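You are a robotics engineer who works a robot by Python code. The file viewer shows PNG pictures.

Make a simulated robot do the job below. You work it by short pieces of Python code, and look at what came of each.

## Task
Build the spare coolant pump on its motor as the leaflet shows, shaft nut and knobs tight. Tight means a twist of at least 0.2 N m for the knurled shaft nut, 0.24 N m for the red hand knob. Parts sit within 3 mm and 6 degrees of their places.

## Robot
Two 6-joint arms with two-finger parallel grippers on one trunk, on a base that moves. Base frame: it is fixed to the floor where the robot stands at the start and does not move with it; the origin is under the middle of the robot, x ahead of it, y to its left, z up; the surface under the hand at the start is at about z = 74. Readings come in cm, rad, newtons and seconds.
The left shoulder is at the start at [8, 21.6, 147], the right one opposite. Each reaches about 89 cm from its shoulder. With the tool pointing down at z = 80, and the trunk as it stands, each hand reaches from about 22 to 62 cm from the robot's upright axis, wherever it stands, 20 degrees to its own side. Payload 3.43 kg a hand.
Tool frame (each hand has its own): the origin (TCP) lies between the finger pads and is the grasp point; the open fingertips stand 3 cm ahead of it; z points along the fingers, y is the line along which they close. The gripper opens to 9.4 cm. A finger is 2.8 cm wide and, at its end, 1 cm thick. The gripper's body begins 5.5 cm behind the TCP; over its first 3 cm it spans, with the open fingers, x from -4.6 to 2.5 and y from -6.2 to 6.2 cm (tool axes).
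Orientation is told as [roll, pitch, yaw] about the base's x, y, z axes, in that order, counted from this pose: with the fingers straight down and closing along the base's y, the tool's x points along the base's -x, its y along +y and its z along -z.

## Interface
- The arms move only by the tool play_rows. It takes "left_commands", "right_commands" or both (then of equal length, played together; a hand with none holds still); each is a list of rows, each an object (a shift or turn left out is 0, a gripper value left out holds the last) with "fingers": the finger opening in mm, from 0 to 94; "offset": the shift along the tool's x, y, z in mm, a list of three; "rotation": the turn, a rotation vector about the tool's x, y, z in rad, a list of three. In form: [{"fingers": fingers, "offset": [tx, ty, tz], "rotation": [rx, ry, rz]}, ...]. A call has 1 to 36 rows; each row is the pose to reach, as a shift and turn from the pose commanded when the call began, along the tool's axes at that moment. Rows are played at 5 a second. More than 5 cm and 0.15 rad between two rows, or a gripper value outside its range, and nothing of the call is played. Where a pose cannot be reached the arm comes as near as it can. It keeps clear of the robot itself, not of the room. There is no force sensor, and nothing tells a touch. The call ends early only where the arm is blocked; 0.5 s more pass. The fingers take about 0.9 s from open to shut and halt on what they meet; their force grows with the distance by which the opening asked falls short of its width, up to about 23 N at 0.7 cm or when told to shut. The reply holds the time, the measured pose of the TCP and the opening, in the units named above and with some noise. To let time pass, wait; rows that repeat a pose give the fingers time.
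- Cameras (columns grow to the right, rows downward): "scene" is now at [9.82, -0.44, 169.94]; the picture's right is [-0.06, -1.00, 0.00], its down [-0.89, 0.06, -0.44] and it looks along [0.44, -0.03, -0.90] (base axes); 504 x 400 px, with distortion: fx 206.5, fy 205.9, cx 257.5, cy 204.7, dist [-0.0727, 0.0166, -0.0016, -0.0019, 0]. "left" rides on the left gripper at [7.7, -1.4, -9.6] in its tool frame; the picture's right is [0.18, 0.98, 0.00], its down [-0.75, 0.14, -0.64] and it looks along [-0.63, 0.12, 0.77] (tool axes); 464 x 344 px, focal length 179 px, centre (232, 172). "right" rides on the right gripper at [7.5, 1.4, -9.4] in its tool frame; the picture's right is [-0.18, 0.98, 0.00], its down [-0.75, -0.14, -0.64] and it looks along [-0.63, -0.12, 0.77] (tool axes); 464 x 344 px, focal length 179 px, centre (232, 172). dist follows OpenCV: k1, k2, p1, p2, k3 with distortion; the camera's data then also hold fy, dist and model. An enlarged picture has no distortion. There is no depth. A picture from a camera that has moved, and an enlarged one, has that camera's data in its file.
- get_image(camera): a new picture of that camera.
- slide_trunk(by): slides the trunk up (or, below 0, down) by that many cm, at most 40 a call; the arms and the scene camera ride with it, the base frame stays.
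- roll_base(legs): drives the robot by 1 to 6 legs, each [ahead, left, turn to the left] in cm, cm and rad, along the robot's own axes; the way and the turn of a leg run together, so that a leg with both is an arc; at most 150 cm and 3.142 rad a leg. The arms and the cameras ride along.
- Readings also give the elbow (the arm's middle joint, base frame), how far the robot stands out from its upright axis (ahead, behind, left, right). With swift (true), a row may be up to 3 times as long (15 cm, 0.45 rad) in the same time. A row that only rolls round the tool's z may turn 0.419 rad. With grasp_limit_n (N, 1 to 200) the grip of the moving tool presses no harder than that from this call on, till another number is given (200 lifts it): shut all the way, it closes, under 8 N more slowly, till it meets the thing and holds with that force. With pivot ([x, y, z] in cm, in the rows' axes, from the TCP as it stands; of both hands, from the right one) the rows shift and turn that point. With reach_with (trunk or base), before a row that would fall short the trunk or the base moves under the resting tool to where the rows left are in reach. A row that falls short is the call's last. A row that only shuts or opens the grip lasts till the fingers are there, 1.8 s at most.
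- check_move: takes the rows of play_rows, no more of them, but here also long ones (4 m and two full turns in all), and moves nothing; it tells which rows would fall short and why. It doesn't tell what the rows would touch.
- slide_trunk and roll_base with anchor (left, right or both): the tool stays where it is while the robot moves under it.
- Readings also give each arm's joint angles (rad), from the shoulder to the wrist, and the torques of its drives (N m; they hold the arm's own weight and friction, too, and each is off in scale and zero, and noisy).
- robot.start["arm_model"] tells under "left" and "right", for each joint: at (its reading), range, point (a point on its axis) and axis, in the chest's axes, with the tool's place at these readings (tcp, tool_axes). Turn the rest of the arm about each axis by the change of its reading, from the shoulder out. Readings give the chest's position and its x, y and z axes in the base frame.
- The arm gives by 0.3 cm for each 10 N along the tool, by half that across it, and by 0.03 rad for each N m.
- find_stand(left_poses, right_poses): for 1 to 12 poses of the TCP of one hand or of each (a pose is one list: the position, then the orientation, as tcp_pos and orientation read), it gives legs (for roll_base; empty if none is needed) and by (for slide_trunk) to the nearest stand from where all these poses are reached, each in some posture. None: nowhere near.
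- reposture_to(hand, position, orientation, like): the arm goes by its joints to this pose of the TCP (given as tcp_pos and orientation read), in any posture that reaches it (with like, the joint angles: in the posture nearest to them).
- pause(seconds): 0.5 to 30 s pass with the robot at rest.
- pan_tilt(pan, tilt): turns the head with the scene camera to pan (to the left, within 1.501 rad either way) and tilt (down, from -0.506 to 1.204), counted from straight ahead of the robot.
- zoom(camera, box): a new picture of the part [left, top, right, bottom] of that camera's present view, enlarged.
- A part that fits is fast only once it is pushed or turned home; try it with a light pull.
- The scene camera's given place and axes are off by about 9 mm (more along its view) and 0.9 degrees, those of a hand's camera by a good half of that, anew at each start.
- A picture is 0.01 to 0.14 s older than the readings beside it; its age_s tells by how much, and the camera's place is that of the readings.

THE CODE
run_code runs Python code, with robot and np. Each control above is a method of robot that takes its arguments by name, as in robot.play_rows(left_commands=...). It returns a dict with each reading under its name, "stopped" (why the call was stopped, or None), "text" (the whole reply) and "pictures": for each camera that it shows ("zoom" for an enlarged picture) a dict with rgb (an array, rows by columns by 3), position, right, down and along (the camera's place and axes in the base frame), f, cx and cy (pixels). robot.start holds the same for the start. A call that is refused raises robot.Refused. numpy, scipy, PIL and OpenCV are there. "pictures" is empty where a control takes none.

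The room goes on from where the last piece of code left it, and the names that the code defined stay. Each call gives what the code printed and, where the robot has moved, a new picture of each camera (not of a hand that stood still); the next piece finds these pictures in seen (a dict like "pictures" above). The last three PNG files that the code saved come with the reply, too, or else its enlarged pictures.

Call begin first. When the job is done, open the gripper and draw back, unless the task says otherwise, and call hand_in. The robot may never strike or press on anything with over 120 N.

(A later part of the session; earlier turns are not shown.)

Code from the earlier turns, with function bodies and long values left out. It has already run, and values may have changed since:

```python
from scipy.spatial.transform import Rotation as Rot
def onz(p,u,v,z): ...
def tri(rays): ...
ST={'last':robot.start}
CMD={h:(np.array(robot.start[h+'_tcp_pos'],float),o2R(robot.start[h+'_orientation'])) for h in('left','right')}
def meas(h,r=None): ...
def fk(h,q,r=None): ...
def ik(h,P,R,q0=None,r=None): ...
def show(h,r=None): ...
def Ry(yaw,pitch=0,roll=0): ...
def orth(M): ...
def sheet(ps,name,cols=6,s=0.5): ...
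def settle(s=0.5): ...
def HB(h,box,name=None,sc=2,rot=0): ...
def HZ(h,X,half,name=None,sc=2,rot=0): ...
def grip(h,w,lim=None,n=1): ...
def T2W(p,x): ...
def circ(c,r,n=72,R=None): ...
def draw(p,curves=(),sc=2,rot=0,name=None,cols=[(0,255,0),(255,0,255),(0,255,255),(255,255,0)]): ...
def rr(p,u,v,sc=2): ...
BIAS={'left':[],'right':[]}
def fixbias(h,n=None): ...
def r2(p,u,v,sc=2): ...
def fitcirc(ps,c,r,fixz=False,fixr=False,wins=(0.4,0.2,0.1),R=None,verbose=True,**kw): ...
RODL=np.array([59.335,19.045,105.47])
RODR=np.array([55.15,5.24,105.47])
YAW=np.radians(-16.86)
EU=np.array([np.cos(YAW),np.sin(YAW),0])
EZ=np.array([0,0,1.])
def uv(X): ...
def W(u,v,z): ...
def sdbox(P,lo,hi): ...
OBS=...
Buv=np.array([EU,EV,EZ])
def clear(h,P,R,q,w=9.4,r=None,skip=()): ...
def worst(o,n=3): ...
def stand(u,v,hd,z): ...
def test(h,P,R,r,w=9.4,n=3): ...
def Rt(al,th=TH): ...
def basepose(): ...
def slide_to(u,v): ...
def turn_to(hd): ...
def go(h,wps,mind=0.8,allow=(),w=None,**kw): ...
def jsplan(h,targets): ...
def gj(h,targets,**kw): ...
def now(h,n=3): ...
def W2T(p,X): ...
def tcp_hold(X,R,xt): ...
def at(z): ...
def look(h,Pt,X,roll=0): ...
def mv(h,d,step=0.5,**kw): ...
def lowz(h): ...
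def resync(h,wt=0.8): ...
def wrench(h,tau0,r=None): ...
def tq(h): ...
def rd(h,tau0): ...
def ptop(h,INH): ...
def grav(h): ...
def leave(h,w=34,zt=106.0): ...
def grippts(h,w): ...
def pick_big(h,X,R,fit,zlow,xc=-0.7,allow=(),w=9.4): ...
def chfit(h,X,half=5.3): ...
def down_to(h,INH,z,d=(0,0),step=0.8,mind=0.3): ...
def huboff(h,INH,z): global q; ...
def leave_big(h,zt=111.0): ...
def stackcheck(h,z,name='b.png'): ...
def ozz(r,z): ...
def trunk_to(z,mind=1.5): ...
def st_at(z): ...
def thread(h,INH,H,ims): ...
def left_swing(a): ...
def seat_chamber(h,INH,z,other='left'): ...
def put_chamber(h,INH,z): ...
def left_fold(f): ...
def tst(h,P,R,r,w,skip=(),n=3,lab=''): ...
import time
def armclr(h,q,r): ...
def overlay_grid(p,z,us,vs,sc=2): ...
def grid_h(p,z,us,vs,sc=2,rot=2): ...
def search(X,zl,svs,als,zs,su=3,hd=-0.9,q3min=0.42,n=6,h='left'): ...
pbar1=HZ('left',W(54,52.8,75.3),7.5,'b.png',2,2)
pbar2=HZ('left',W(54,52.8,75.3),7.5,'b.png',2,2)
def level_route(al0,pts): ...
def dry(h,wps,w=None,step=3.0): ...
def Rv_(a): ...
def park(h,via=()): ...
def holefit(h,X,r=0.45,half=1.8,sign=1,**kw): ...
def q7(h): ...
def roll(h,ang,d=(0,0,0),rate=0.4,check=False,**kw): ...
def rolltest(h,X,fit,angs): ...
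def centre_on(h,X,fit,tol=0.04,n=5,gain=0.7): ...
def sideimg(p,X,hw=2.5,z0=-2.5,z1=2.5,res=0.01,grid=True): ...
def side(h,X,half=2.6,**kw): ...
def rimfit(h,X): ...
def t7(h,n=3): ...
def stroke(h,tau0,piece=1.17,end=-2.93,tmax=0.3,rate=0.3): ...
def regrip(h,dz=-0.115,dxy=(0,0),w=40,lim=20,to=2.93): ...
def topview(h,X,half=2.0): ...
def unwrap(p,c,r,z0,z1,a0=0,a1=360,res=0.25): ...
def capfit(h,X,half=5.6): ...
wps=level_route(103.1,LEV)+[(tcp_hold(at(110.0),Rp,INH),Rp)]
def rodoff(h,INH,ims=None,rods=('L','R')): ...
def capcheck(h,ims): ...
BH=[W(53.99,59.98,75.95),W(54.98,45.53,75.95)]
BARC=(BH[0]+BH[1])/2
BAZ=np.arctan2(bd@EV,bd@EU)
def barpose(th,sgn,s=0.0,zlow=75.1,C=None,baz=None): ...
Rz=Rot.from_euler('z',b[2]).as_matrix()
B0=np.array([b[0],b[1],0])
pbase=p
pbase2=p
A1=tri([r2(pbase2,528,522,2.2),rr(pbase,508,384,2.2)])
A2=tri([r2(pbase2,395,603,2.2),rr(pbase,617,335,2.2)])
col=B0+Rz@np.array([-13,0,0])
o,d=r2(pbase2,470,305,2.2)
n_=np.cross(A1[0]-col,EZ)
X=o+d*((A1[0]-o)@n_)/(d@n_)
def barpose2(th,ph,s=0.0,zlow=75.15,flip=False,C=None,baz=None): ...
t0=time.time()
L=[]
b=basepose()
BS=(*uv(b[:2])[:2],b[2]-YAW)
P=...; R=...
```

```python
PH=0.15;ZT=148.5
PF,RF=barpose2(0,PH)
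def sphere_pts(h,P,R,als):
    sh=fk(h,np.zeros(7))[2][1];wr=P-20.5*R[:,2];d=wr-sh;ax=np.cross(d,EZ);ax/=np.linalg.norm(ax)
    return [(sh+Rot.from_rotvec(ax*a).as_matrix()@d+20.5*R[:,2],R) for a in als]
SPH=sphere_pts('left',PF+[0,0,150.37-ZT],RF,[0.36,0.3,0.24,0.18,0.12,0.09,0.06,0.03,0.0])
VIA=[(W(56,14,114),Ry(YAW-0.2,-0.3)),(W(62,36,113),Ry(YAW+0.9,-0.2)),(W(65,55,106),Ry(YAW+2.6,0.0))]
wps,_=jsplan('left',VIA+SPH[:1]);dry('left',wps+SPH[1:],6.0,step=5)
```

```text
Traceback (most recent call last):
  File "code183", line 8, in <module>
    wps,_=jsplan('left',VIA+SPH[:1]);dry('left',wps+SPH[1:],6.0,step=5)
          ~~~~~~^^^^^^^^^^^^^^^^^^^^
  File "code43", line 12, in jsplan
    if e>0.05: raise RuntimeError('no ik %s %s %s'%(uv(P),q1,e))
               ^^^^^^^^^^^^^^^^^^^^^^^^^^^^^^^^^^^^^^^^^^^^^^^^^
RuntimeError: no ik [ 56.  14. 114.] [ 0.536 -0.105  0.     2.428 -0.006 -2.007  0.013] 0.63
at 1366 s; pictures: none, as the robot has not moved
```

```python
def qp(h,q_): 
    P,R,_=fk(h,np.array([q_[0],q_[1],0,q_[2],q_[3],q_[4],q_[5]],float));return (P,orth(R))
VIA=[qp('left',[0.35,0.1,2.25,0,-1.9,-0.3]),qp('left',[1.0,0.4,1.75,0,-1.9,-1.2]),qp('left',[1.45,0.6,1.2,-0.05,-1.7,-2.1])]
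print([uv(v[0]) for v in VIA])
wps,_=jsplan('left',VIA+SPH[:1]);dry('left',wps[1::2]+SPH,6.0,step=9)
```

```text
[array([ 62.87,   4.53, 116.05]), array([ 74.42,  33.29, 112.99]), array([ 68.08,  58.35, 105.92])]
[ 49.4   1.7 111.6] [ 0.1  -0.23  2.44  0.   -1.8  -0.08] 0.0 [('rodR:hand', 15.63), ('rodR:finger', 15.68)]
[ 54.8   2.1 112.9] [ 0.2  -0.1   2.37  0.   -1.84 -0.17] 0.0 [('rodR:finger', 16.75), ('rodR:arm', 16.78)]
[ 60.2   3.5 114.9] [ 0.3   0.03  2.29  0.   -1.88 -0.26] 0.0 [('rodR:arm', 14.27), ('stack:arm', 16.3)]
[ 64.9   6.7 115.6] [ 0.42  0.13  2.2   0.   -1.9  -0.39] 0.0 [('rodR:arm', 12.36), ('stack:arm', 14.76)]
[ 68.4  11.6 114.8] [ 0.55  0.19  2.1  -0.   -1.9  -0.57] 0.0 [('rodR:arm', 10.65), ('stack:arm', 13.29)]
[ 71.2  17.1 114.1] [ 0.68  0.25  2.    0.   -1.9  -0.75] 0.0 [('rodR:arm', 9.55), ('stack:arm', 12.0)]
[ 73.2  23.3 113.6] [ 0.8   0.31  1.9   0.   -1.9  -0.93] 0.0 [('rodR:arm', 9.26), ('wall:finger', 10.58)]
[ 74.3  29.9 113.2] [ 0.94  0.37  1.8  -0.   -1.9  -1.11] 0.0 [('wall:finger', 9.56), ('wall:hand', 9.76)]
[ 74.6  36.1 112.2] [ 1.05  0.42  1.69 -0.01 -1.88 -1.3 ] 0.0 [('wall:hand', 9.08), ('wall:finger', 9.27)]
[ 74.2  41.9 110.6] [ 1.15  0.47  1.57 -0.02 -1.83 -1.5 ] 0.0 [('wall:hand', 9.06), ('wall:finger', 9.64)]
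[ 73.   47.6 109. ] [ 1.25  0.51  1.44 -0.03 -1.79 -1.7 ] 0.0 [('wall:hand', 9.97), ('rodL:arm', 10.31)]
[ 71.   53.1 107.4] [ 1.35  0.56  1.32 -0.04 -1.74 -1.9 ] 0.0 [('rodL:arm', 10.8), ('wall:hand', 11.8)]
[ 68.1  58.4 105.9] [ 1.45  0.6   1.2  -0.05 -1.7  -2.1 ] 0.0 [('rodL:arm', 11.97), ('wall:hand', 14.52)]
[ 68.3  60.3 103.9] [ 1.47  0.69  0.98 -0.06 -1.62 -2.14] 0.0 [('rodL:arm', 13.54), ('wall:hand', 14.0)]
[ 68.   61.7 102.1] [ 1.49  0.78  0.76 -0.07 -1.55 -2.17] 0.0 [('wall:hand', 13.9), ('wall:arm', 15.2)]
[ 67.   62.7 100.6] [ 1.5   0.86  0.54 -0.09 -1.47 -2.21] 0.0 [('wall:hand', 14.42), ('wall:arm', 15.18)]
[65.5 63.  99.5] [ 1.52  0.95  0.32 -0.1  -1.39 -2.25] 0.0 [('leaflet:finger', 14.55), ('leaflet:hand', 15.4)]
[65.5 63.  99.5] [ 1.52  0.95  0.32 -0.1  -1.39 -2.25] 0.0 [('leaflet:finger', 14.55), ('leaflet:hand', 15.4)]
[64.1 61.7 95.9] [ 1.52  0.89  0.32 -0.1  -1.33 -2.24] 0.0 [('leaflet:finger', 12.71), ('leaflet:hand', 13.22)]
[62.6 60.2 92.4] [ 1.52  0.83  0.32 -0.1  -1.27 -2.24] 0.0 [('leaflet:finger', 10.73), ('leaflet:hand', 11.24)]
[60.8 58.5 89.1] [ 1.52  0.77  0.32 -0.1  -1.21 -2.23] 0.0 [('leaflet:finger', 8.62), ('leaflet:hand', 9.14)]
[59.  56.7 85.9] [ 1.52  0.71  0.32 -0.11 -1.15 -2.22] 0.0 [('leaflet:finger', 6.39), ('leaflet:hand', 6.91)]
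[58.  55.8 84.4] [ 1.52  0.68  0.32 -0.11 -1.12 -2.22] 0.0 [('leaflet:finger', 5.24), ('leaflet:hand', 5.75)]
[57.  54.8 82.8] [ 1.52  0.65  0.32 -0.11 -1.1  -2.22] 0.0 [('leaflet:finger', 4.05), ('leaflet:hand', 4.56)]
[56.  53.8 81.4] [ 1.52  0.62  0.32 -0.11 -1.06 -2.21] 0.0 [('leaflet:finger', 2.84), ('Lbar:finger', 3.21)]
[54.9 52.8 80. ] [ 1.52  0.59  0.32 -0.11 -1.03 -2.21] 0.0 [('Lbar:finger', 1.44), ('leaflet:finger', 1.6)]
at 1366 s; pictures: none, as the robot has not moved
```

```python
ZT=148.2
SPH=sphere_pts('left',PF+[0,0,150.37-ZT],RF,[0.36,0.3,0.24,0.18,0.12,0.09,0.06,0.03,0.0])
gj('left',VIA+SPH[:1],mind=3)
go('left',SPH[1:5],step=2.5,mind=2.5);settle();fixbias('left',2)
Pv=W(43.5,-3,102);RvB=look('right',Pv,W(47,50,100));q_,e=test('right',Pv,RvB,ST['last'])
if e<0.05: gj('right',[(W(28,-18,110),Ry(YAW+0.3,-0.5)),(Pv,RvB)],mind=3)
pb3=HZ('left',BARC,9.0)
pr_=HZ('right',W(48,48,101),12);sheet([draw(pb3,[circ(BH[0],0.52),circ(BH[1],0.52)],1.5),draw(pr_,[],1.5,2)],'a.png',2,1)
```

```text
clear [('wall:hand', 8.96), ('rodR:arm', 9.24), ('wall:finger', 9.27)]
left t 1373.8 pos [80.8, 41.22, 99.97] ori [-0.147, 0.001, -1.8] w 5.97 q [1.522, 0.88, 0.0, 0.494, -0.096, -1.487, -2.26] tq [0.44, 21.81, -0.72, 6.07, -0.23, -0.19, 0.0] stop None
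clear [('leaflet:finger', 6.41), ('leaflet:hand', 6.92), ('Lbar:finger', 8.27)]
left t 1375.9 pos [72.84, 37.04, 86.1] ori [-0.147, 0.001, -1.8] w 5.97 q [1.52, 0.654, 0.0, 0.452, -0.101, -1.222, -2.232] tq [0.66, 18.73, -0.66, 5.18, -0.19, -0.18, -0.01] stop None
bias left 2 [-0.0722 -0.0967  0.0467  0.0003 -0.0031 -0.0033] [0.012 0.033 0.132 0.    0.    0.   ]
   [ 43.5  -3.  102. ] [-0.593  0.35   0.     1.27   0.847 -1.674 -1.596] 0.0 [('rbench:hand', 17.46), ('bins:hand', 18.36), ('bins:arm', 19.11)]
clear [('bins:finger', 9.26), ('bins:hand', 14.22), ('rbench:finger', 15.26)]
right t 1381.3 pos [40.71, -15.34, 102.05] ori [-0.001, -0.842, 1.216] w 9.41 q [-0.595, 0.353, 0.0, 1.276, 0.845, -1.679, -1.593] tq [-0.38, 14.96, -0.77, 6.43, 0.78, 0.02, -0.08] stop None
at 1381 s; pictures: scene, right, left, a.png
```

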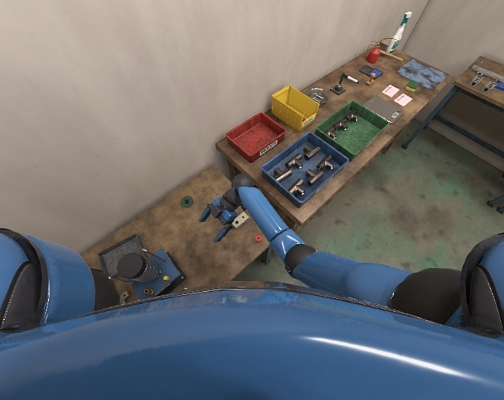

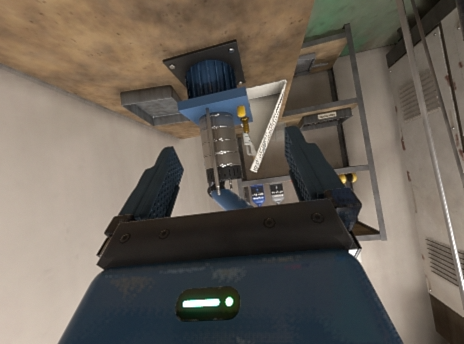

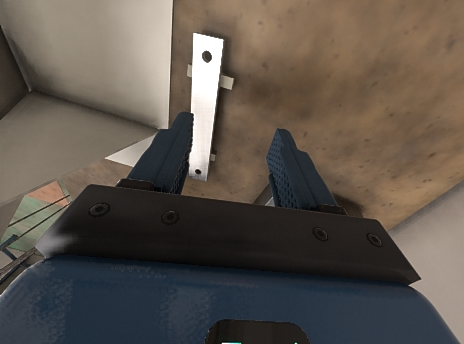

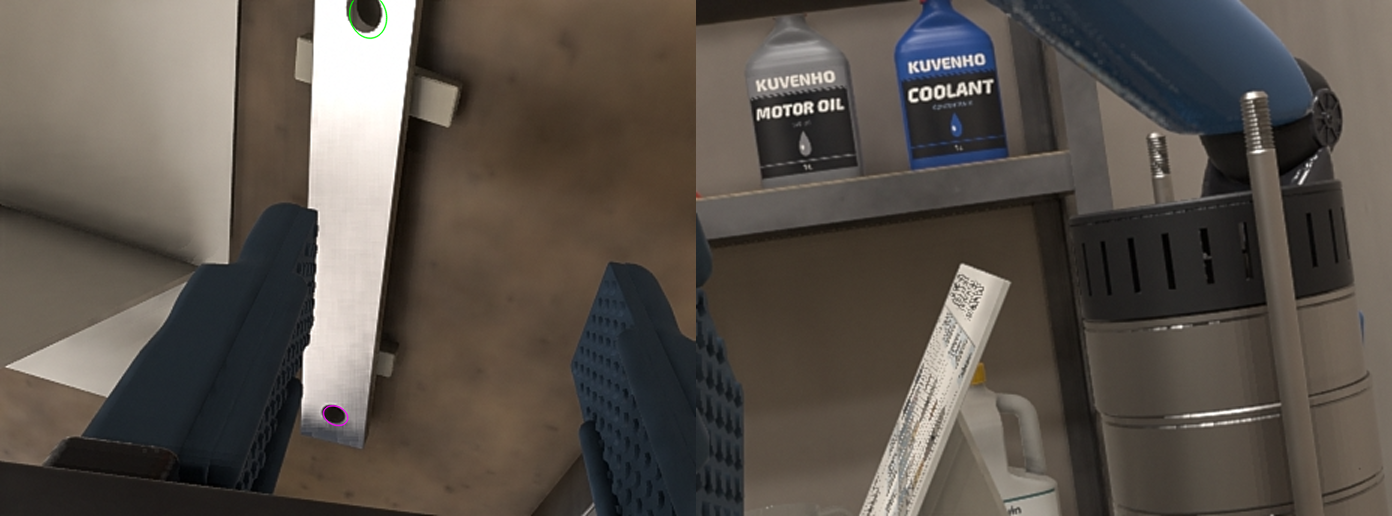

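```python
BH2=[]
for X in BH:
    q=HZ('left',X,1.5)
    c,r=fitcirc([pbar1,pbar2],X,0.47,wins=(0.2,0.1,0.05),sign=1)
    c2,r2_=fitcirc([q],np.r_[X[:2],76.0],0.47,fixz=True,wins=(0.25,0.12,0.06),sign=1);BH2.append(c2);print(uv(c),uv(c2))
print('sep',np.linalg.norm(BH2[0]-BH2[1]))
e1=onz(pbar1,*(np.array([464*2-1-77,344*2-1-218])/2),76.0) if False else None
print([uv(ozz(r2(pbar1,*x),76.0)) for x in((77,218),(61,347),(904,311),(904,453))])
print([uv(ozz(r2(pbar1,*x),75.0)) for x in((227,164),(277,168),(189,392),(239,397),(668,244),(722,252),(643,488),(699,494))])
go('left',SPH[5:],step=1.2,mind=1.2);settle();print(now('left',5))
pb3=HZ('left',BARC,9.0)
pr_=HZ('right',W(48,48,101),12);sheet([draw(pb3,[circ(BH2[0],0.47),circ(BH2[1],0.47)],1.5),draw(pr_,[],1.5,2)],'a.png',2,1)
```

```text
c [69.05  41.745 75.968] r 0.49 n 120 mad 0.011 inl 1.0
c [68.981 41.862 76.   ] r 0.514 n 60 mad 0.002 inl 1.0
[53.97 59.98 75.97] [53.87 60.07 76.  ]
c [65.828 27.64  75.899] r 0.499 n 120 mad 0.004 inl 1.0
c [65.762 27.75  76.   ] r 0.503 n 60 mad 0.005 inl 1.0
[54.98 45.54 75.9 ] [54.89 45.63 76.  ]
sep 14.47504090986438
[array([55.21, 61.6 , 76.  ]), array([52.5, 61.4, 76. ]), array([56.49, 44.11, 76.  ]), array([53.79, 43.93, 76.  ])]
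[array([56.81, 58.63, 75.  ]), array([56.92, 57.46, 75.  ]), array([51.81, 58.6 , 75.  ]), array([51.92, 57.47, 75.  ]), array([56.83, 48.64, 75.  ]), array([56.87, 47.48, 75.  ]), array([51.8 , 48.63, 75.  ]), array([51.92, 47.48, 75.  ])]
clear [('leaflet:finger', 1.64), ('Lbar:finger', 1.69), ('leaflet:hand', 2.15)]
left t 1383.2 pos [67.83, 34.56, 80.28] ori [-0.148, 0.0, -1.79] w 5.97 q [1.524, 0.543, 0.0, 0.44, -0.106, -1.1, -2.215] tq [0.85, 16.38, -0.61, 4.2, -0.18, -0.08, 0.0] stop None
[('leaflet:finger', 1.64), ('Lbar:finger', 1.69), ('leaflet:hand', 2.15), ('table:finger', 2.72), ('leaflet:arm', 3.9)]
at 1384 s; pictures: scene, left, a.png
```

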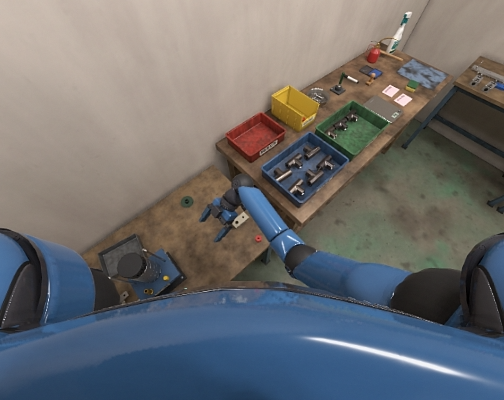

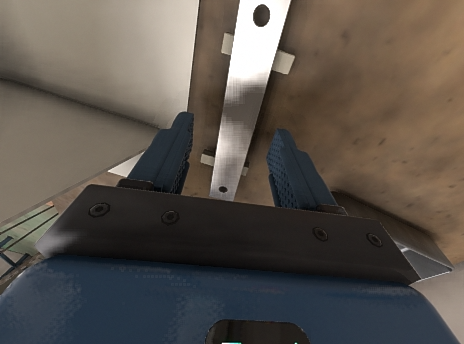

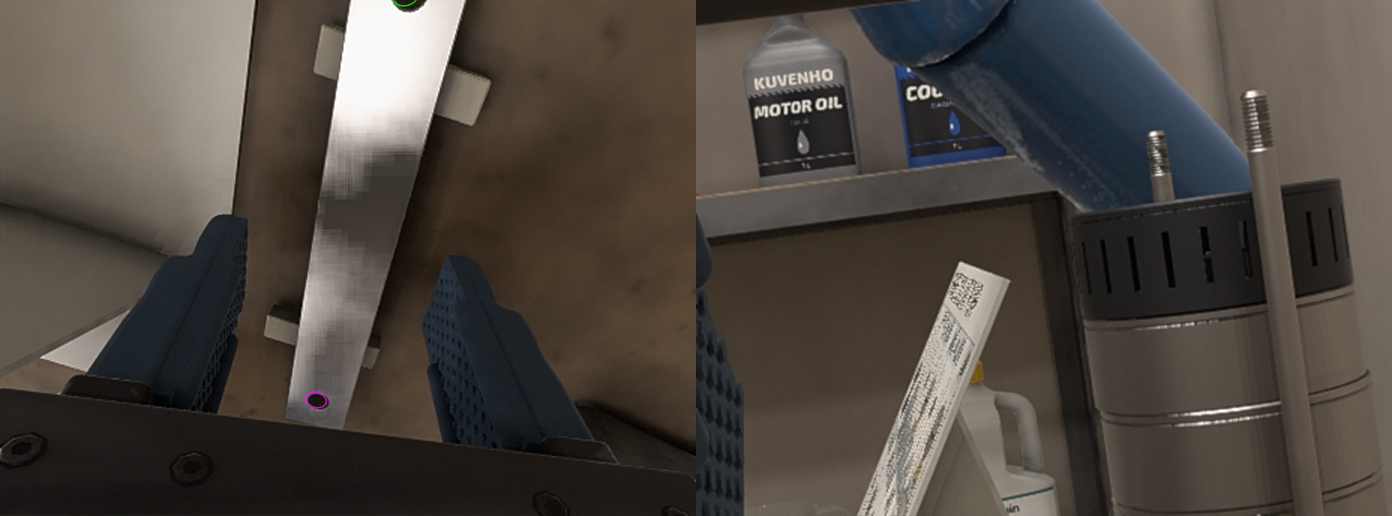

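```python
def barfit(h,Hs,ims=None,R=None):
    out=[]
    for X in Hs:
        q=HZ(h,X,1.2);c,r=fitcirc([q],X,0.5,fixz=True,wins=(0.25,0.12,0.06),sign=1,verbose=False,R=R);out.append(W2T(q,c));print('   hole',uv(c),round(r,3),'tool',out[-1].round(3))
        if ims is not None: ims.append(draw(q,[circ(c,r,R=R)],0.8))
    print('   sep',np.linalg.norm(out[0]-out[1]).round(3),'mid',np.mean(out,0).round(3));return np.array(out),q
grip('left',46)
ims=[];Ht,q=barfit('left',BH2,ims)
m=Ht.mean(0);ya=np.arctan2(Ht[0,1]-Ht[1,1],Ht[0,0]-Ht[1,0]);print('yaw err',ya)
trunk_to(ZT,mind=0.3);settle();print(now('left',5),lowz('left'))
Ht,q=barfit('left',BH2,ims)
pr_=HZ('right',W(48,48,101),12);sheet(ims,'b.png',4,1);sheet([draw(HZ('left',BARC,4.0),[],1.5),draw(pr_,[],1.5,2)],'a.png',2,1)
```

```text
left width 4.55 None
   hole [54.01 60.02 76.  ] 0.517 tool [7.317 0.279 4.27 ]
   hole [55.   45.57 76.  ] 0.499 tool [-7.164  0.215  4.281]
   sep 14.48 mid [0.076 0.247 4.275]
yaw err 0.004453116316850547
Traceback (most recent call last):
  File "code187", line 10, in <module>
    trunk_to(ZT,mind=0.3);settle();print(now('left',5),lowz('left'))
    ~~~~~~~~^^^^^^^^^^^^^
  File "code100", line 15, in trunk_to
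    if worst(o,1)[0][1]<mind: raise RuntimeError('trunk move too close %s %s'%(h,worst(o)))
                              ^^^^^^^^^^^^^^^^^^^^^^^^^^^^^^^^^^^^^^^^^^^^^^^^^^^^^^^^^^^^^
RuntimeError: trunk move too close left [('Lbar:finger', 0.09), ('table:finger', 1.1), ('leaflet:hand', 1.94)]
at 1384 s; pictures: scene, left, 2428_zoom.png, 2429_zoom.png
```

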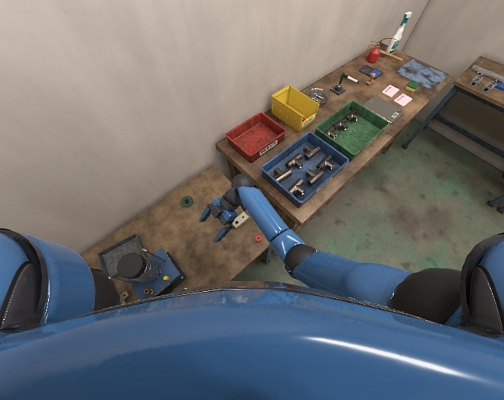

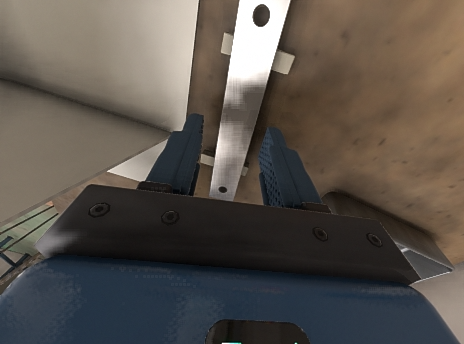

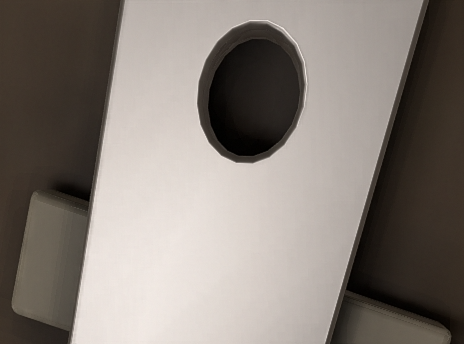

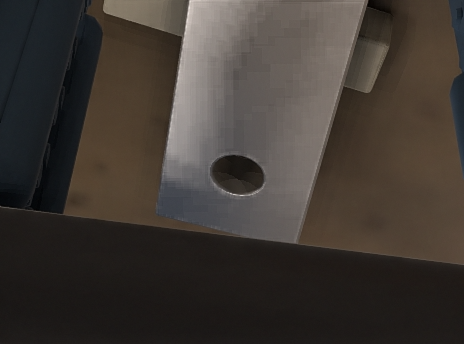

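```python
_c=uv(BARC).copy();_Rb=Rot.from_euler('z',BAZ).as_matrix()
OBS['Lbar']=lambda P,c=_c,Rb=_Rb:np.minimum(sdbox((P-[c[0],c[1],0])@Rb,(-8.8,-1.36,75),(8.8,1.36,76)),np.minimum(sdbox(P,(51.8,57.4,74),(56.9,58.7,75)),sdbox(P,(51.8,47.4,74),(56.9,48.7,75))))
trunk_to(ZT,mind=0.3);settle();print(now('left',5),lowz('left'))
ims=[];Ht,q=barfit('left',BH2,ims)
pr_=HZ('right',W(48,48,101),12);sheet([draw(HZ('left',BARC,4.0),[],1.5),draw(pr_,[],1.5,2)],'a.png',2,1)
```

```text
chest [7.03, 8.91, 148.36] [-81.4, 2.6] None
[('table:finger', 0.67), ('Lbar:finger', 0.76), ('leaflet:hand', 1.88), ('leaflet:finger', 2.09), ('leaflet:arm', 2.51)] 75.17499961881144
   hole [53.98 60.07 76.  ] 0.522 tool [ 7.355 -0.023  2.16 ]
   hole [55.05 45.7  76.  ] 0.634 tool [-7.058  0.009  2.165]
   sep 14.413 mid [ 0.149 -0.007  2.163]
at 1386 s; pictures: scene, right, left, a.png
```

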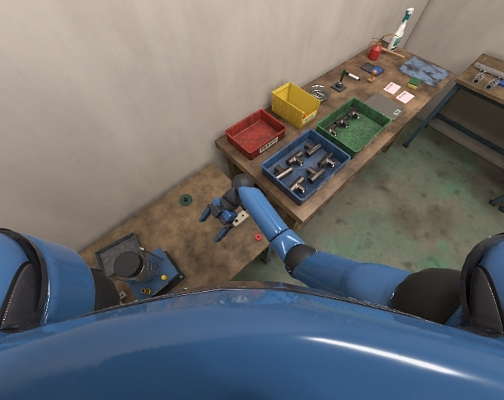

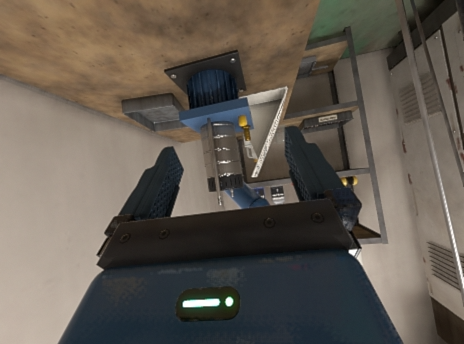

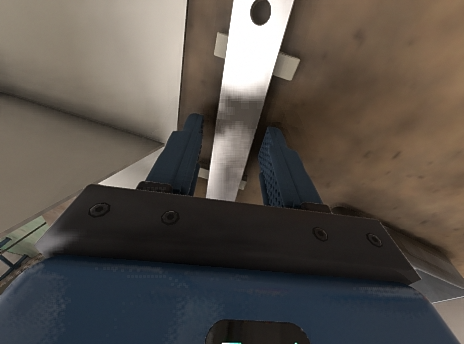

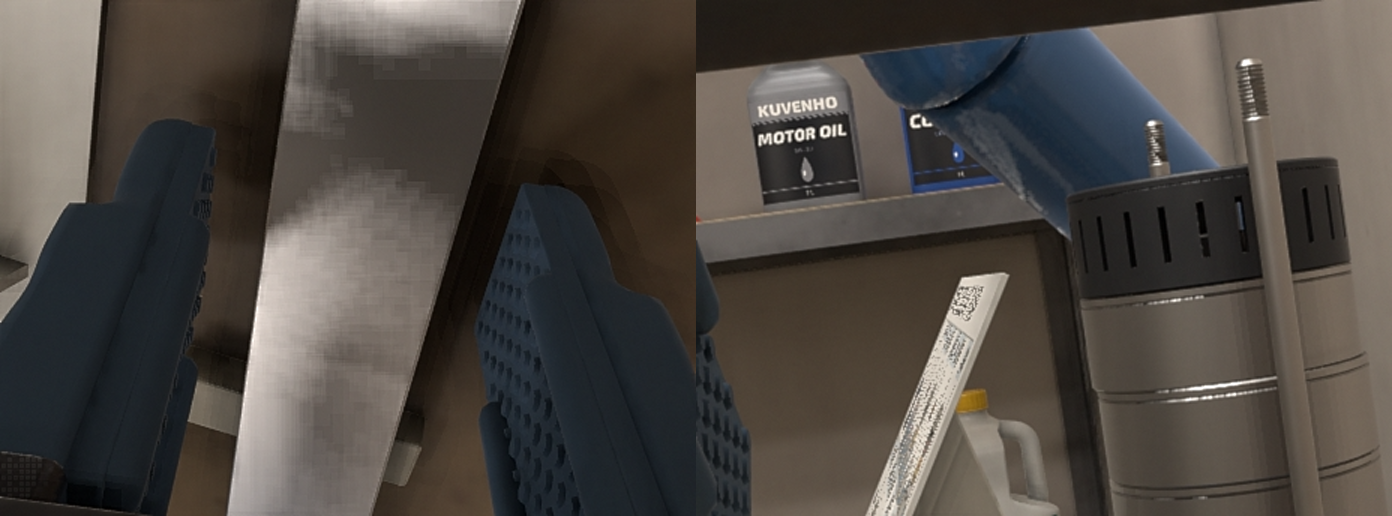

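```python
t0=tq('left');grip('left',0,lim=200);settle();print(wrench('left',t0))
OBS.pop('Lbar')
trunk_to(150.37,mind=0.3);settle();print(wrench('left',t0));show('left')
HN=Ht[0].copy()
q=HZ('left',CMD['left'][0]+CMD['left'][1]@HN,1.6);i0=draw(q,[circ(T2W(q,HN),0.5)],1.5)
p=HB('left',[130,0,350,205]);sheet([i0,draw(p,[],1.5)],'a.png',2,1)
```

```text
left width 2.87 None
[-1.  -1.  -1.1]
chest [7.07, 8.94, 150.46] [-83.5, 0.5] None
[0.1 0.1 3.1]
left t 1388.9 pos [67.88, 34.63, 80.36] ori [-0.148, -0.002, -1.79] w 2.87 q [1.524, 0.543, 0.0, 0.438, -0.106, -1.1, -2.213] tq [0.6, 17.66, -0.74, 5.38, -0.25, -0.21, 0.01] stop None
at 1389 s; pictures: scene, right, left, a.png
```

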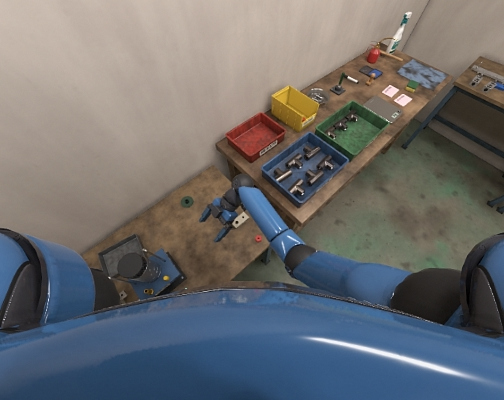

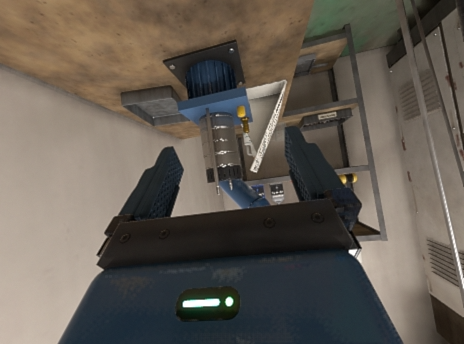

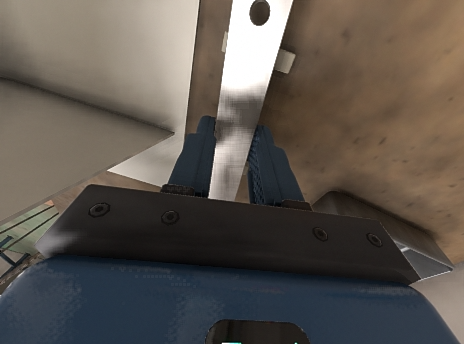

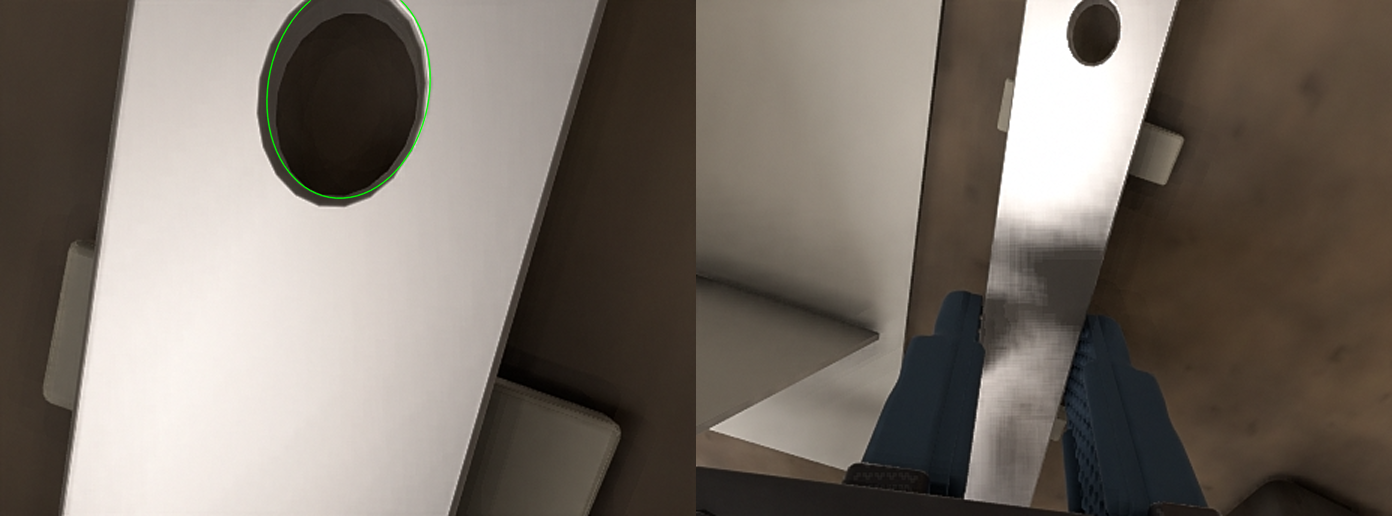

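```python
RB=CMD['left'][1].copy()
S2=sphere_pts('left',CMD['left'][0],RB,[0.03,0.06,0.09,0.12,0.18,0.24,0.3,0.36])
go('left',S2+[(W(66,61.5,108),RB)],step=1.5,mind=1.2);settle()
q=HZ('left',CMD['left'][0]+CMD['left'][1]@HN,1.6);i0=draw(q,[circ(T2W(q,HN),0.5)],1.5);sheet([i0],'a.png',1,1)
RBp=Rot.from_euler('z',np.pi/2-BAZ).as_matrix()@RB
BM=HN-[7.21,0,0]
for st_ in((-7,57,-0.753),(-9,57,-0.753),(-9,61,-0.753),(-11,59,-0.753)):
    r=stand(*st_,150.37);print(st_)
    for zt in(107.6,103.7):
        q_,e=ik('left',tcp_hold(at(zt),RBp,BM),RBp,q0=[0,.5,0,1.2,0,-1.7,-0.8],r=r);print('    bar',zt,q_[[0,1,3,4,5,6]],e)
    for X in(RODL,RODR):
        q_,e=ik('left',np.array([X[0],X[1],110.3]),Rv_(-0.7),q0=[0,.5,0,1.2,0,-1.7,0],r=r);print('    knob',q_[[0,1,3,4,5,6]],e)
```

```text
clear [('leaflet:hand', 2.77), ('table:finger', 3.66), ('leaflet:finger', 3.75)]
left t 1394.7 pos [81.05, 39.67, 107.8] ori [-0.15, -0.002, -1.79] w 2.87 q [1.499, 0.789, 0.0, 0.916, -0.094, -1.822, -2.26] tq [0.86, 23.71, -0.6, 7.05, -0.27, -0.13, -0.01] stop None
(-7, 57, -0.753)
    bar 107.6 [-0.009  0.668  1.2    0.112 -1.975 -0.77 ] 0.0
    bar 103.7 [-0.009  0.651  1.107  0.108 -1.866 -0.783] 0.0
    knob [ 5.200e-02  4.550e-01  1.571e+00 -0.000e+00 -2.007e+00  1.000e-03] 1.0
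    knob [-0.134  0.772  1.034 -0.    -1.806  0.187] 0.0
(-9, 57, -0.753)
    bar 107.6 [ 0.015  0.717  1.11   0.108 -1.937 -0.8  ] 0.0
    bar 103.7 [ 0.015  0.705  1.01   0.104 -1.825 -0.812] 0.0
    knob [ 0.077  0.5    1.512 -0.    -2.007 -0.024] 0.29
    knob [-0.109  0.822  0.938 -0.    -1.76   0.162] 0.0
(-9, 61, -0.753)
    bar 107.6 [-0.034  0.823  0.912  0.11  -1.84  -0.761] 0.0
    bar 103.7 [-0.034  0.826  0.785  0.107 -1.716 -0.774] 0.0
    knob [ 0.019  0.573  1.394 -0.    -1.967  0.034] 0.0
    knob [-0.149  0.981  0.627 -0.    -1.608  0.202] 0.0
(-11, 59, -0.753)
    bar 107.6 [ 0.013  0.826  0.906  0.105 -1.842 -0.808] 0.0
    bar 103.7 [ 0.013  0.829  0.779  0.102 -1.718 -0.821] 0.0
    knob [ 0.071  0.579  1.383 -0.    -1.963 -0.018] 0.0
    knob [-0.105  0.963  0.663 -0.    -1.626  0.158] 0.0
at 1395 s; pictures: scene, left, a.png
```

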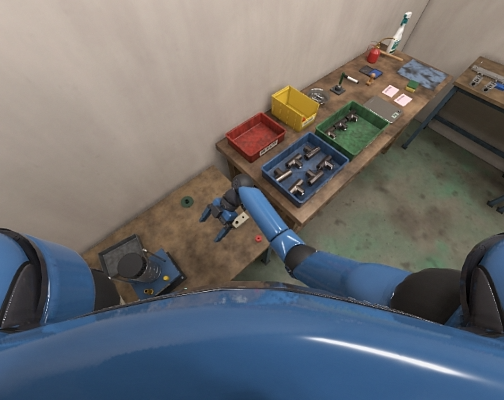

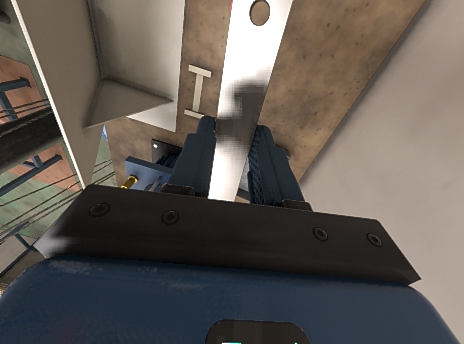

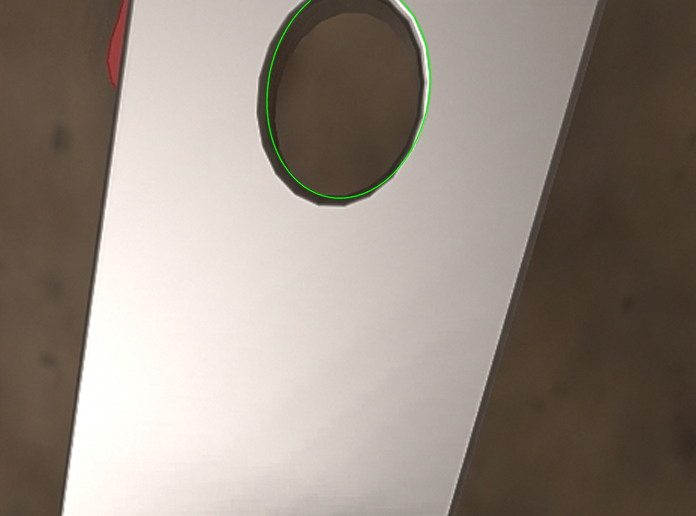

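```python
park('right',[(W(28,-18,110),Ry(YAW+0.3,-0.5))]);fixbias('right',1)
slide_to(-10,36)
print(uv(CMD['left'][0]),now('left'))
go('left',[(W(61,73,108.5),RBp),(W(67,56,109),RBp),(W(67.5,41,109),RBp)],step=2.0,mind=3);settle()
slide_to(-10,59)
for h in CMD: resync(h);print(now(h),uv(CMD[h][0]))
b=basepose();BS=(*uv(b[:2])[:2],b[2]-YAW);print(BS)
q=HZ('left',CMD['left'][0]+CMD['left'][1]@HN,1.6);i0=draw(q,[circ(T2W(q,HN),0.5)],1.5);sheet([i0],'a.png',1,1)
for Pv in (W(30,14,104),W(33,17,104),W(28,20,104),W(34,22,103)):
    test('right',Pv,look('right',Pv,at(104)),ST['last'])
```

```text
clear [('bins:finger', 9.4), ('bins:hand', 14.21), ('rbench:finger', 15.32)]
bias right 1 [-0.0615  0.181   0.06   -0.0014  0.0045 -0.0009] [0. 0. 0. 0. 0. 0.]
left meas-cmd [ 0.25  0.18 -0.19] [0.0028 0.0035 0.0087]
right meas-cmd [ 0.32 -0.   -0.02] [ 0.0044 -0.0017  0.0035]
base [ 0.71  37.1   -1.051] [-10.08  35.71   0.  ] -0.757 None
[ 51.91  86.11 108.  ] [('leaflet:finger', 5.6), ('leaflet:hand', 13.57), ('leaflet:arm', 20.16)]
clear [('leaflet:finger', 6.3), ('stack:finger', 13.57), ('rodL:finger', 13.65)]
  (off by 0.82 0.009 )
left t 1409.4 pos [77.17, 19.96, 108.66] ori [-0.154, -0.002, -1.857] w 2.87 q [0.684, 0.805, 0.0, 0.911, 0.014, -1.869, -1.491] tq [0.83, 22.99, -0.58, 7.48, -0.09, -0.38, -0.04] stop None
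left meas-cmd [ 1.05  0.37 -0.38] [-0.0008  0.0044  0.0121]
right meas-cmd [ 0.79 -0.25 -0.05] [ 0.0018 -0.0032  0.0096]
base [ 7.41  59.55  -1.051] [-10.18  59.14   0.  ] -0.757 None
[('wall:arm', 13.0), ('wall:hand', 13.04), ('wall:finger', 16.57)] [ 68.12  64.95 108.7 ]
[('stack:finger', 40.49), ('table:finger', 40.59), ('plate:finger', 40.87)] [  1.4   19.99 111.02]
(np.float64(-10.18), np.float64(59.14), np.float64(-0.756737488113756))
   [ 30.  14. 104.] [-0.01   0.355  0.     1.312  0.859 -1.447 -1.343] 0.0 [('rodR:finger', 17.96), ('plate:finger', 18.13), ('stack:finger', 18.34)]
   [ 33.  17. 104.] [-0.102  0.349  0.     1.321  0.831 -1.351 -1.253] 0.0 [('rodR:finger', 14.06), ('stack:finger', 14.3), ('plate:finger', 16.06)]
   [ 28.  20. 104.] [-0.125  0.097  0.     1.664  0.733 -1.252 -1.015] 0.0 [('stack:finger', 17.46), ('plate:finger', 18.06), ('rodR:finger', 18.69)]
   [ 34.  22. 103.] [-0.231  0.197  0.     1.476  0.764 -1.092 -1.021] 0.0 [('stack:finger', 11.29), ('rodR:finger', 12.3), ('nipple:finger', 14.27)]
at 1413 s; pictures: scene, right, left, a.png
```

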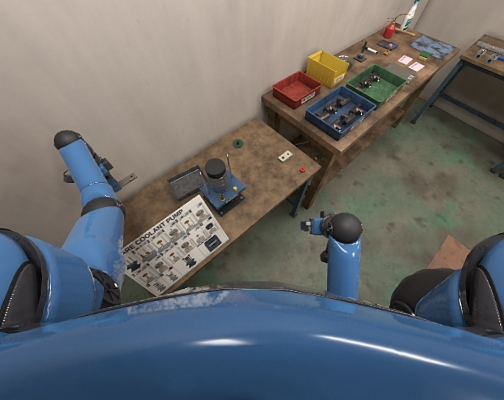

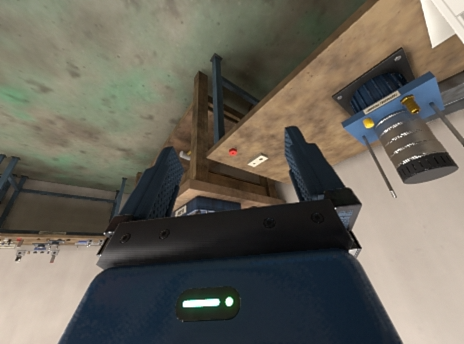

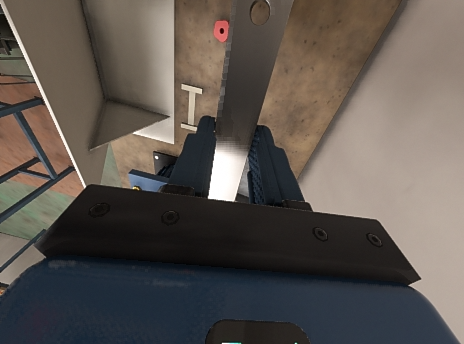

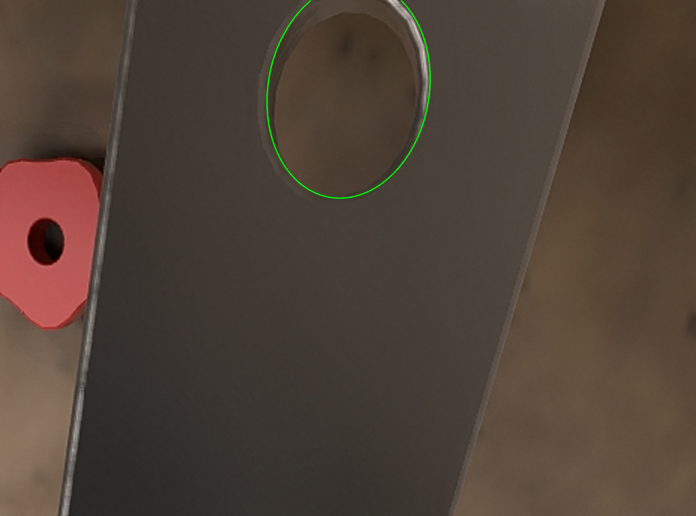

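```python
Pv=W(33,15,102);RvS=look('right',Pv,W(51.3,26,105));test('right',Pv,RvS,ST['last'])
gj('right',[(Pv,RvS)],mind=3,quiet=True);settle();fixbias('right',1)
go('left',[(W(64,52,110.5),RBp)],step=2,mind=3,quiet=True);settle();BIAS['left']=[]
for i in range(4):
    settle();p_,R_=meas('left');BIAS['left'].append(np.r_[p_-CMD['left'][0],Rot.from_matrix(R_@CMD['left'][1].T).as_rotvec()])
fixbias('left')
go('left',[(W(58,38,110.5),RBp),(tcp_hold(at(108.2),RBp,BM),RBp)],step=2,mind=1.5);settle()
q=HZ('left',RODL,1.6);i0=draw(q,[circ(T2W(q,HN),0.5),circ(RODL,0.3)],1.5)
pr_=HZ('right',at(105),6.5);sheet([i0,draw(pr_,[circ(RODL,0.3),circ(RODR,0.3),circ(T2W(q,HN)-EZ,0.5),circ(T2W(q,HN-[14.42,0,0])-EZ,0.5)],1.5,2)],'a.png',2,1)
```

```text
[ 33.  15. 102.] [-0.039  0.379  0.     1.138  1.014 -1.271 -1.449] 0.0 [('stack:finger', 14.85), ('rodR:finger', 15.06), ('plate:finger', 15.09)]
clear [('stack:finger', 14.85), ('plate:finger', 14.92), ('rodR:finger', 15.06)]
bias right 1 [0.158  0.1459 0.1    0.0017 0.0019 0.0075] [0. 0. 0. 0. 0. 0.]
clear [('wall:hand', 13.64), ('wall:arm', 13.67), ('leaflet:finger', 16.82)]
bias left 4 [0.2567 0.0198 0.0075 0.0012 0.0038 0.0051] [0.004 0.004 0.004 0.    0.    0.   ]
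clear [('rodL:finger', 2.45), ('stack:finger', 4.3), ('rodR:finger', 5.66)]
left t 1424.2 pos [57.49, 11.64, 110.38] ori [-0.146, -0.005, -1.862] w 2.87 q [-0.003, 0.787, 0.0, 1.004, 0.11, -1.892, -0.784] tq [0.55, 23.36, -0.68, 6.91, 0.2, -0.16, 0.01] stop None
at 1425 s; pictures: scene, right, left, a.png
```

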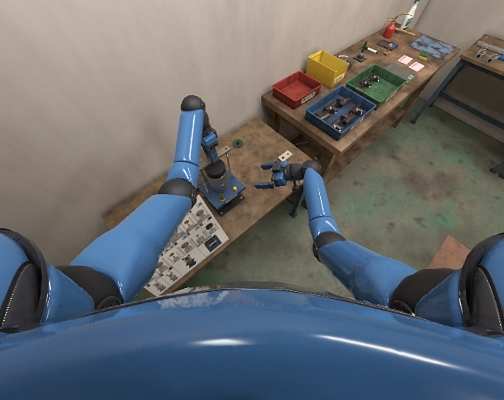

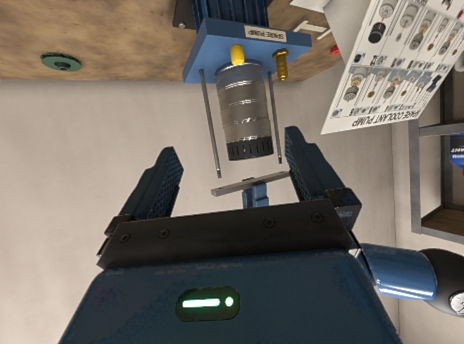

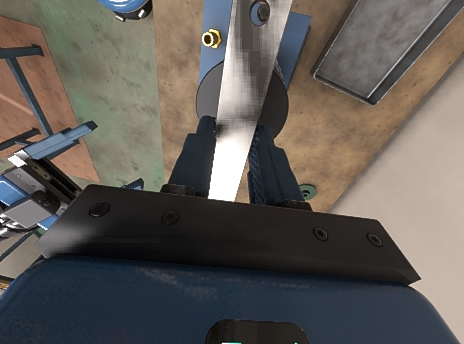

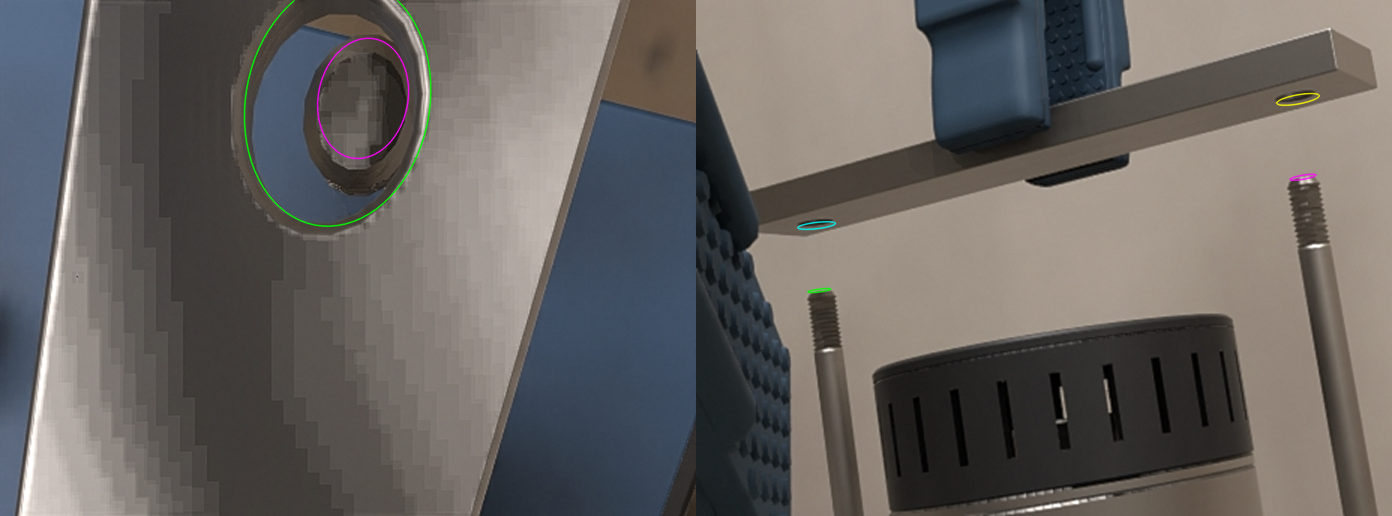

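```python
c,r=fitcirc([q],T2W(q,HN),0.52,fixz=True,wins=(0.15,0.08,0.05),sign=0);HN2=W2T(q,c);print(HN.round(3),HN2.round(3))
HN=np.array([HN2[0],HN2[1],HN2[2]]);BM=HN-[7.21,0,0]
def nearoff(ims=None):
    q=HZ('left',RODL,1.2)
    X0=RODL.copy()
    c,r=fitcirc([q],X0,0.3,fixz=True,fixr=True,wins=(0.16,0.1,0.05),sign=0,verbose=False)
    d=c-T2W(q,HN);print('rodL - hole',(d@Buv.T).round(3))
    if ims is not None: ims.append(draw(q,[circ(T2W(q,HN),0.52),circ(c,0.3)],1.0))
    return d
d=nearoff()
down_to('left',BM,106.9,0.6*d[:2])
ims=[];d=nearoff(ims)
SR=dict(half=1.5,hw=1.6,z0=-1.2,z1=2.0,res=0.008)
ims+=[side('right',RODL,**SR),side('right',RODR,**SR)];sheet(ims,'a.png',3,1)
```

```text
c [ 59.231  18.781 108.242] r 0.457 n 51 mad 0.006 inl 1.0
[ 7.355 -0.023  2.16 ] [ 7.289e+00 -5.000e-03  2.157e+00]
rodL - hole [ 0.032  0.219 -2.772]
clear [('stack:finger', 2.98), ('shaft:finger', 4.92), ('rodR:finger', 5.56)]
rodL - hole [-0.03   0.027 -1.417]
at 1426 s; pictures: scene, left, a.png
```

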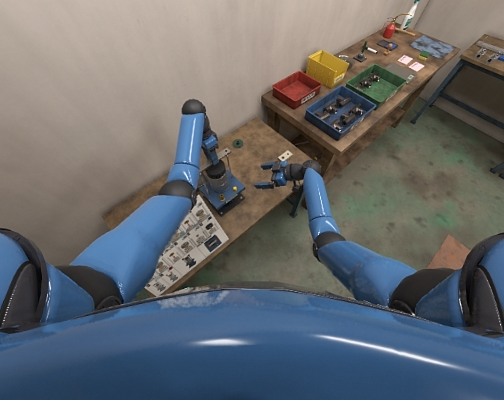

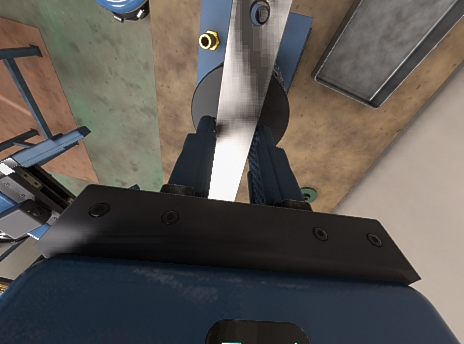

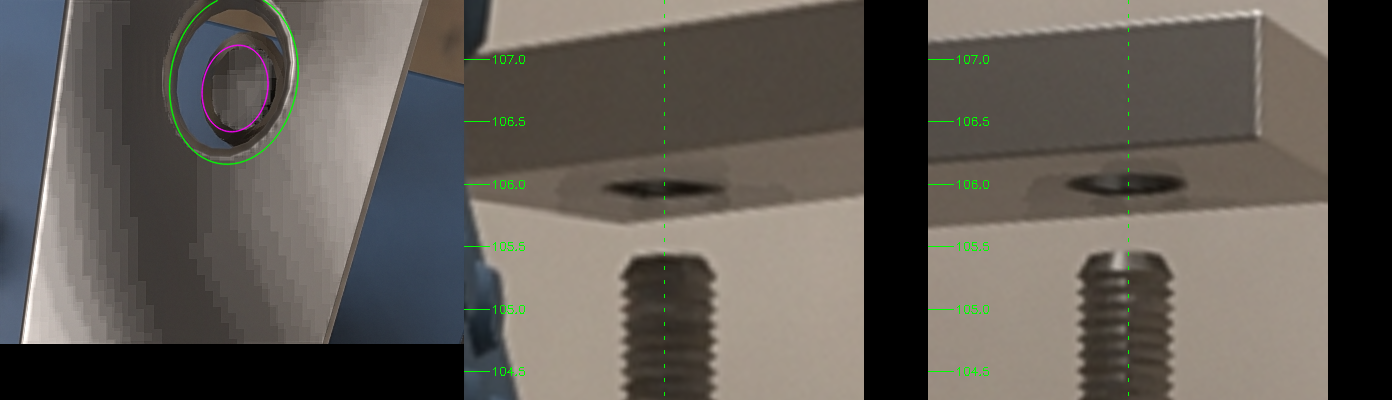

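```python
tau0=tq('left');mv('left',0.02*EU+[0,0,-0.3],0.15);rd('left',tau0)
for i in range(6):
    mv('left',[0,0,-0.2],0.1);rd('left',tau0)
    if wrench('left',tau0)[2]<-2.2: print('resistance');break
ims=[];d=nearoff(ims)
ims+=[side('right',RODL,**SR),side('right',RODR,**SR)];sheet(ims,'a.png',3,1);print(ptop('left',BM))
```

```text
cmd z 108.71 [57.61, 11.97, 108.65] [ 0.2 -0.1  0.3]
cmd z 108.51 [57.65, 11.97, 108.55] [-0.   0.  -1.3]
cmd z 108.31 [57.7, 11.96, 108.17] [-0.7  0.4 -0. ]
cmd z 108.11 [57.62, 12.09, 107.99] [-0.4  1.2 -0.5]
cmd z 107.91 [57.58, 11.94, 107.84] [-0.5  1.4 -0.4]
cmd z 107.71 [57.7, 12.0, 107.64] [-0.5  1.4 -0.6]
cmd z 107.51 [57.64, 12.04, 107.61] [-0.1  0.   0.1]
rodL - hole [-0.106 -0.021  0.104]
105.43725304096955
at 1434 s; pictures: scene, left, a.png
```

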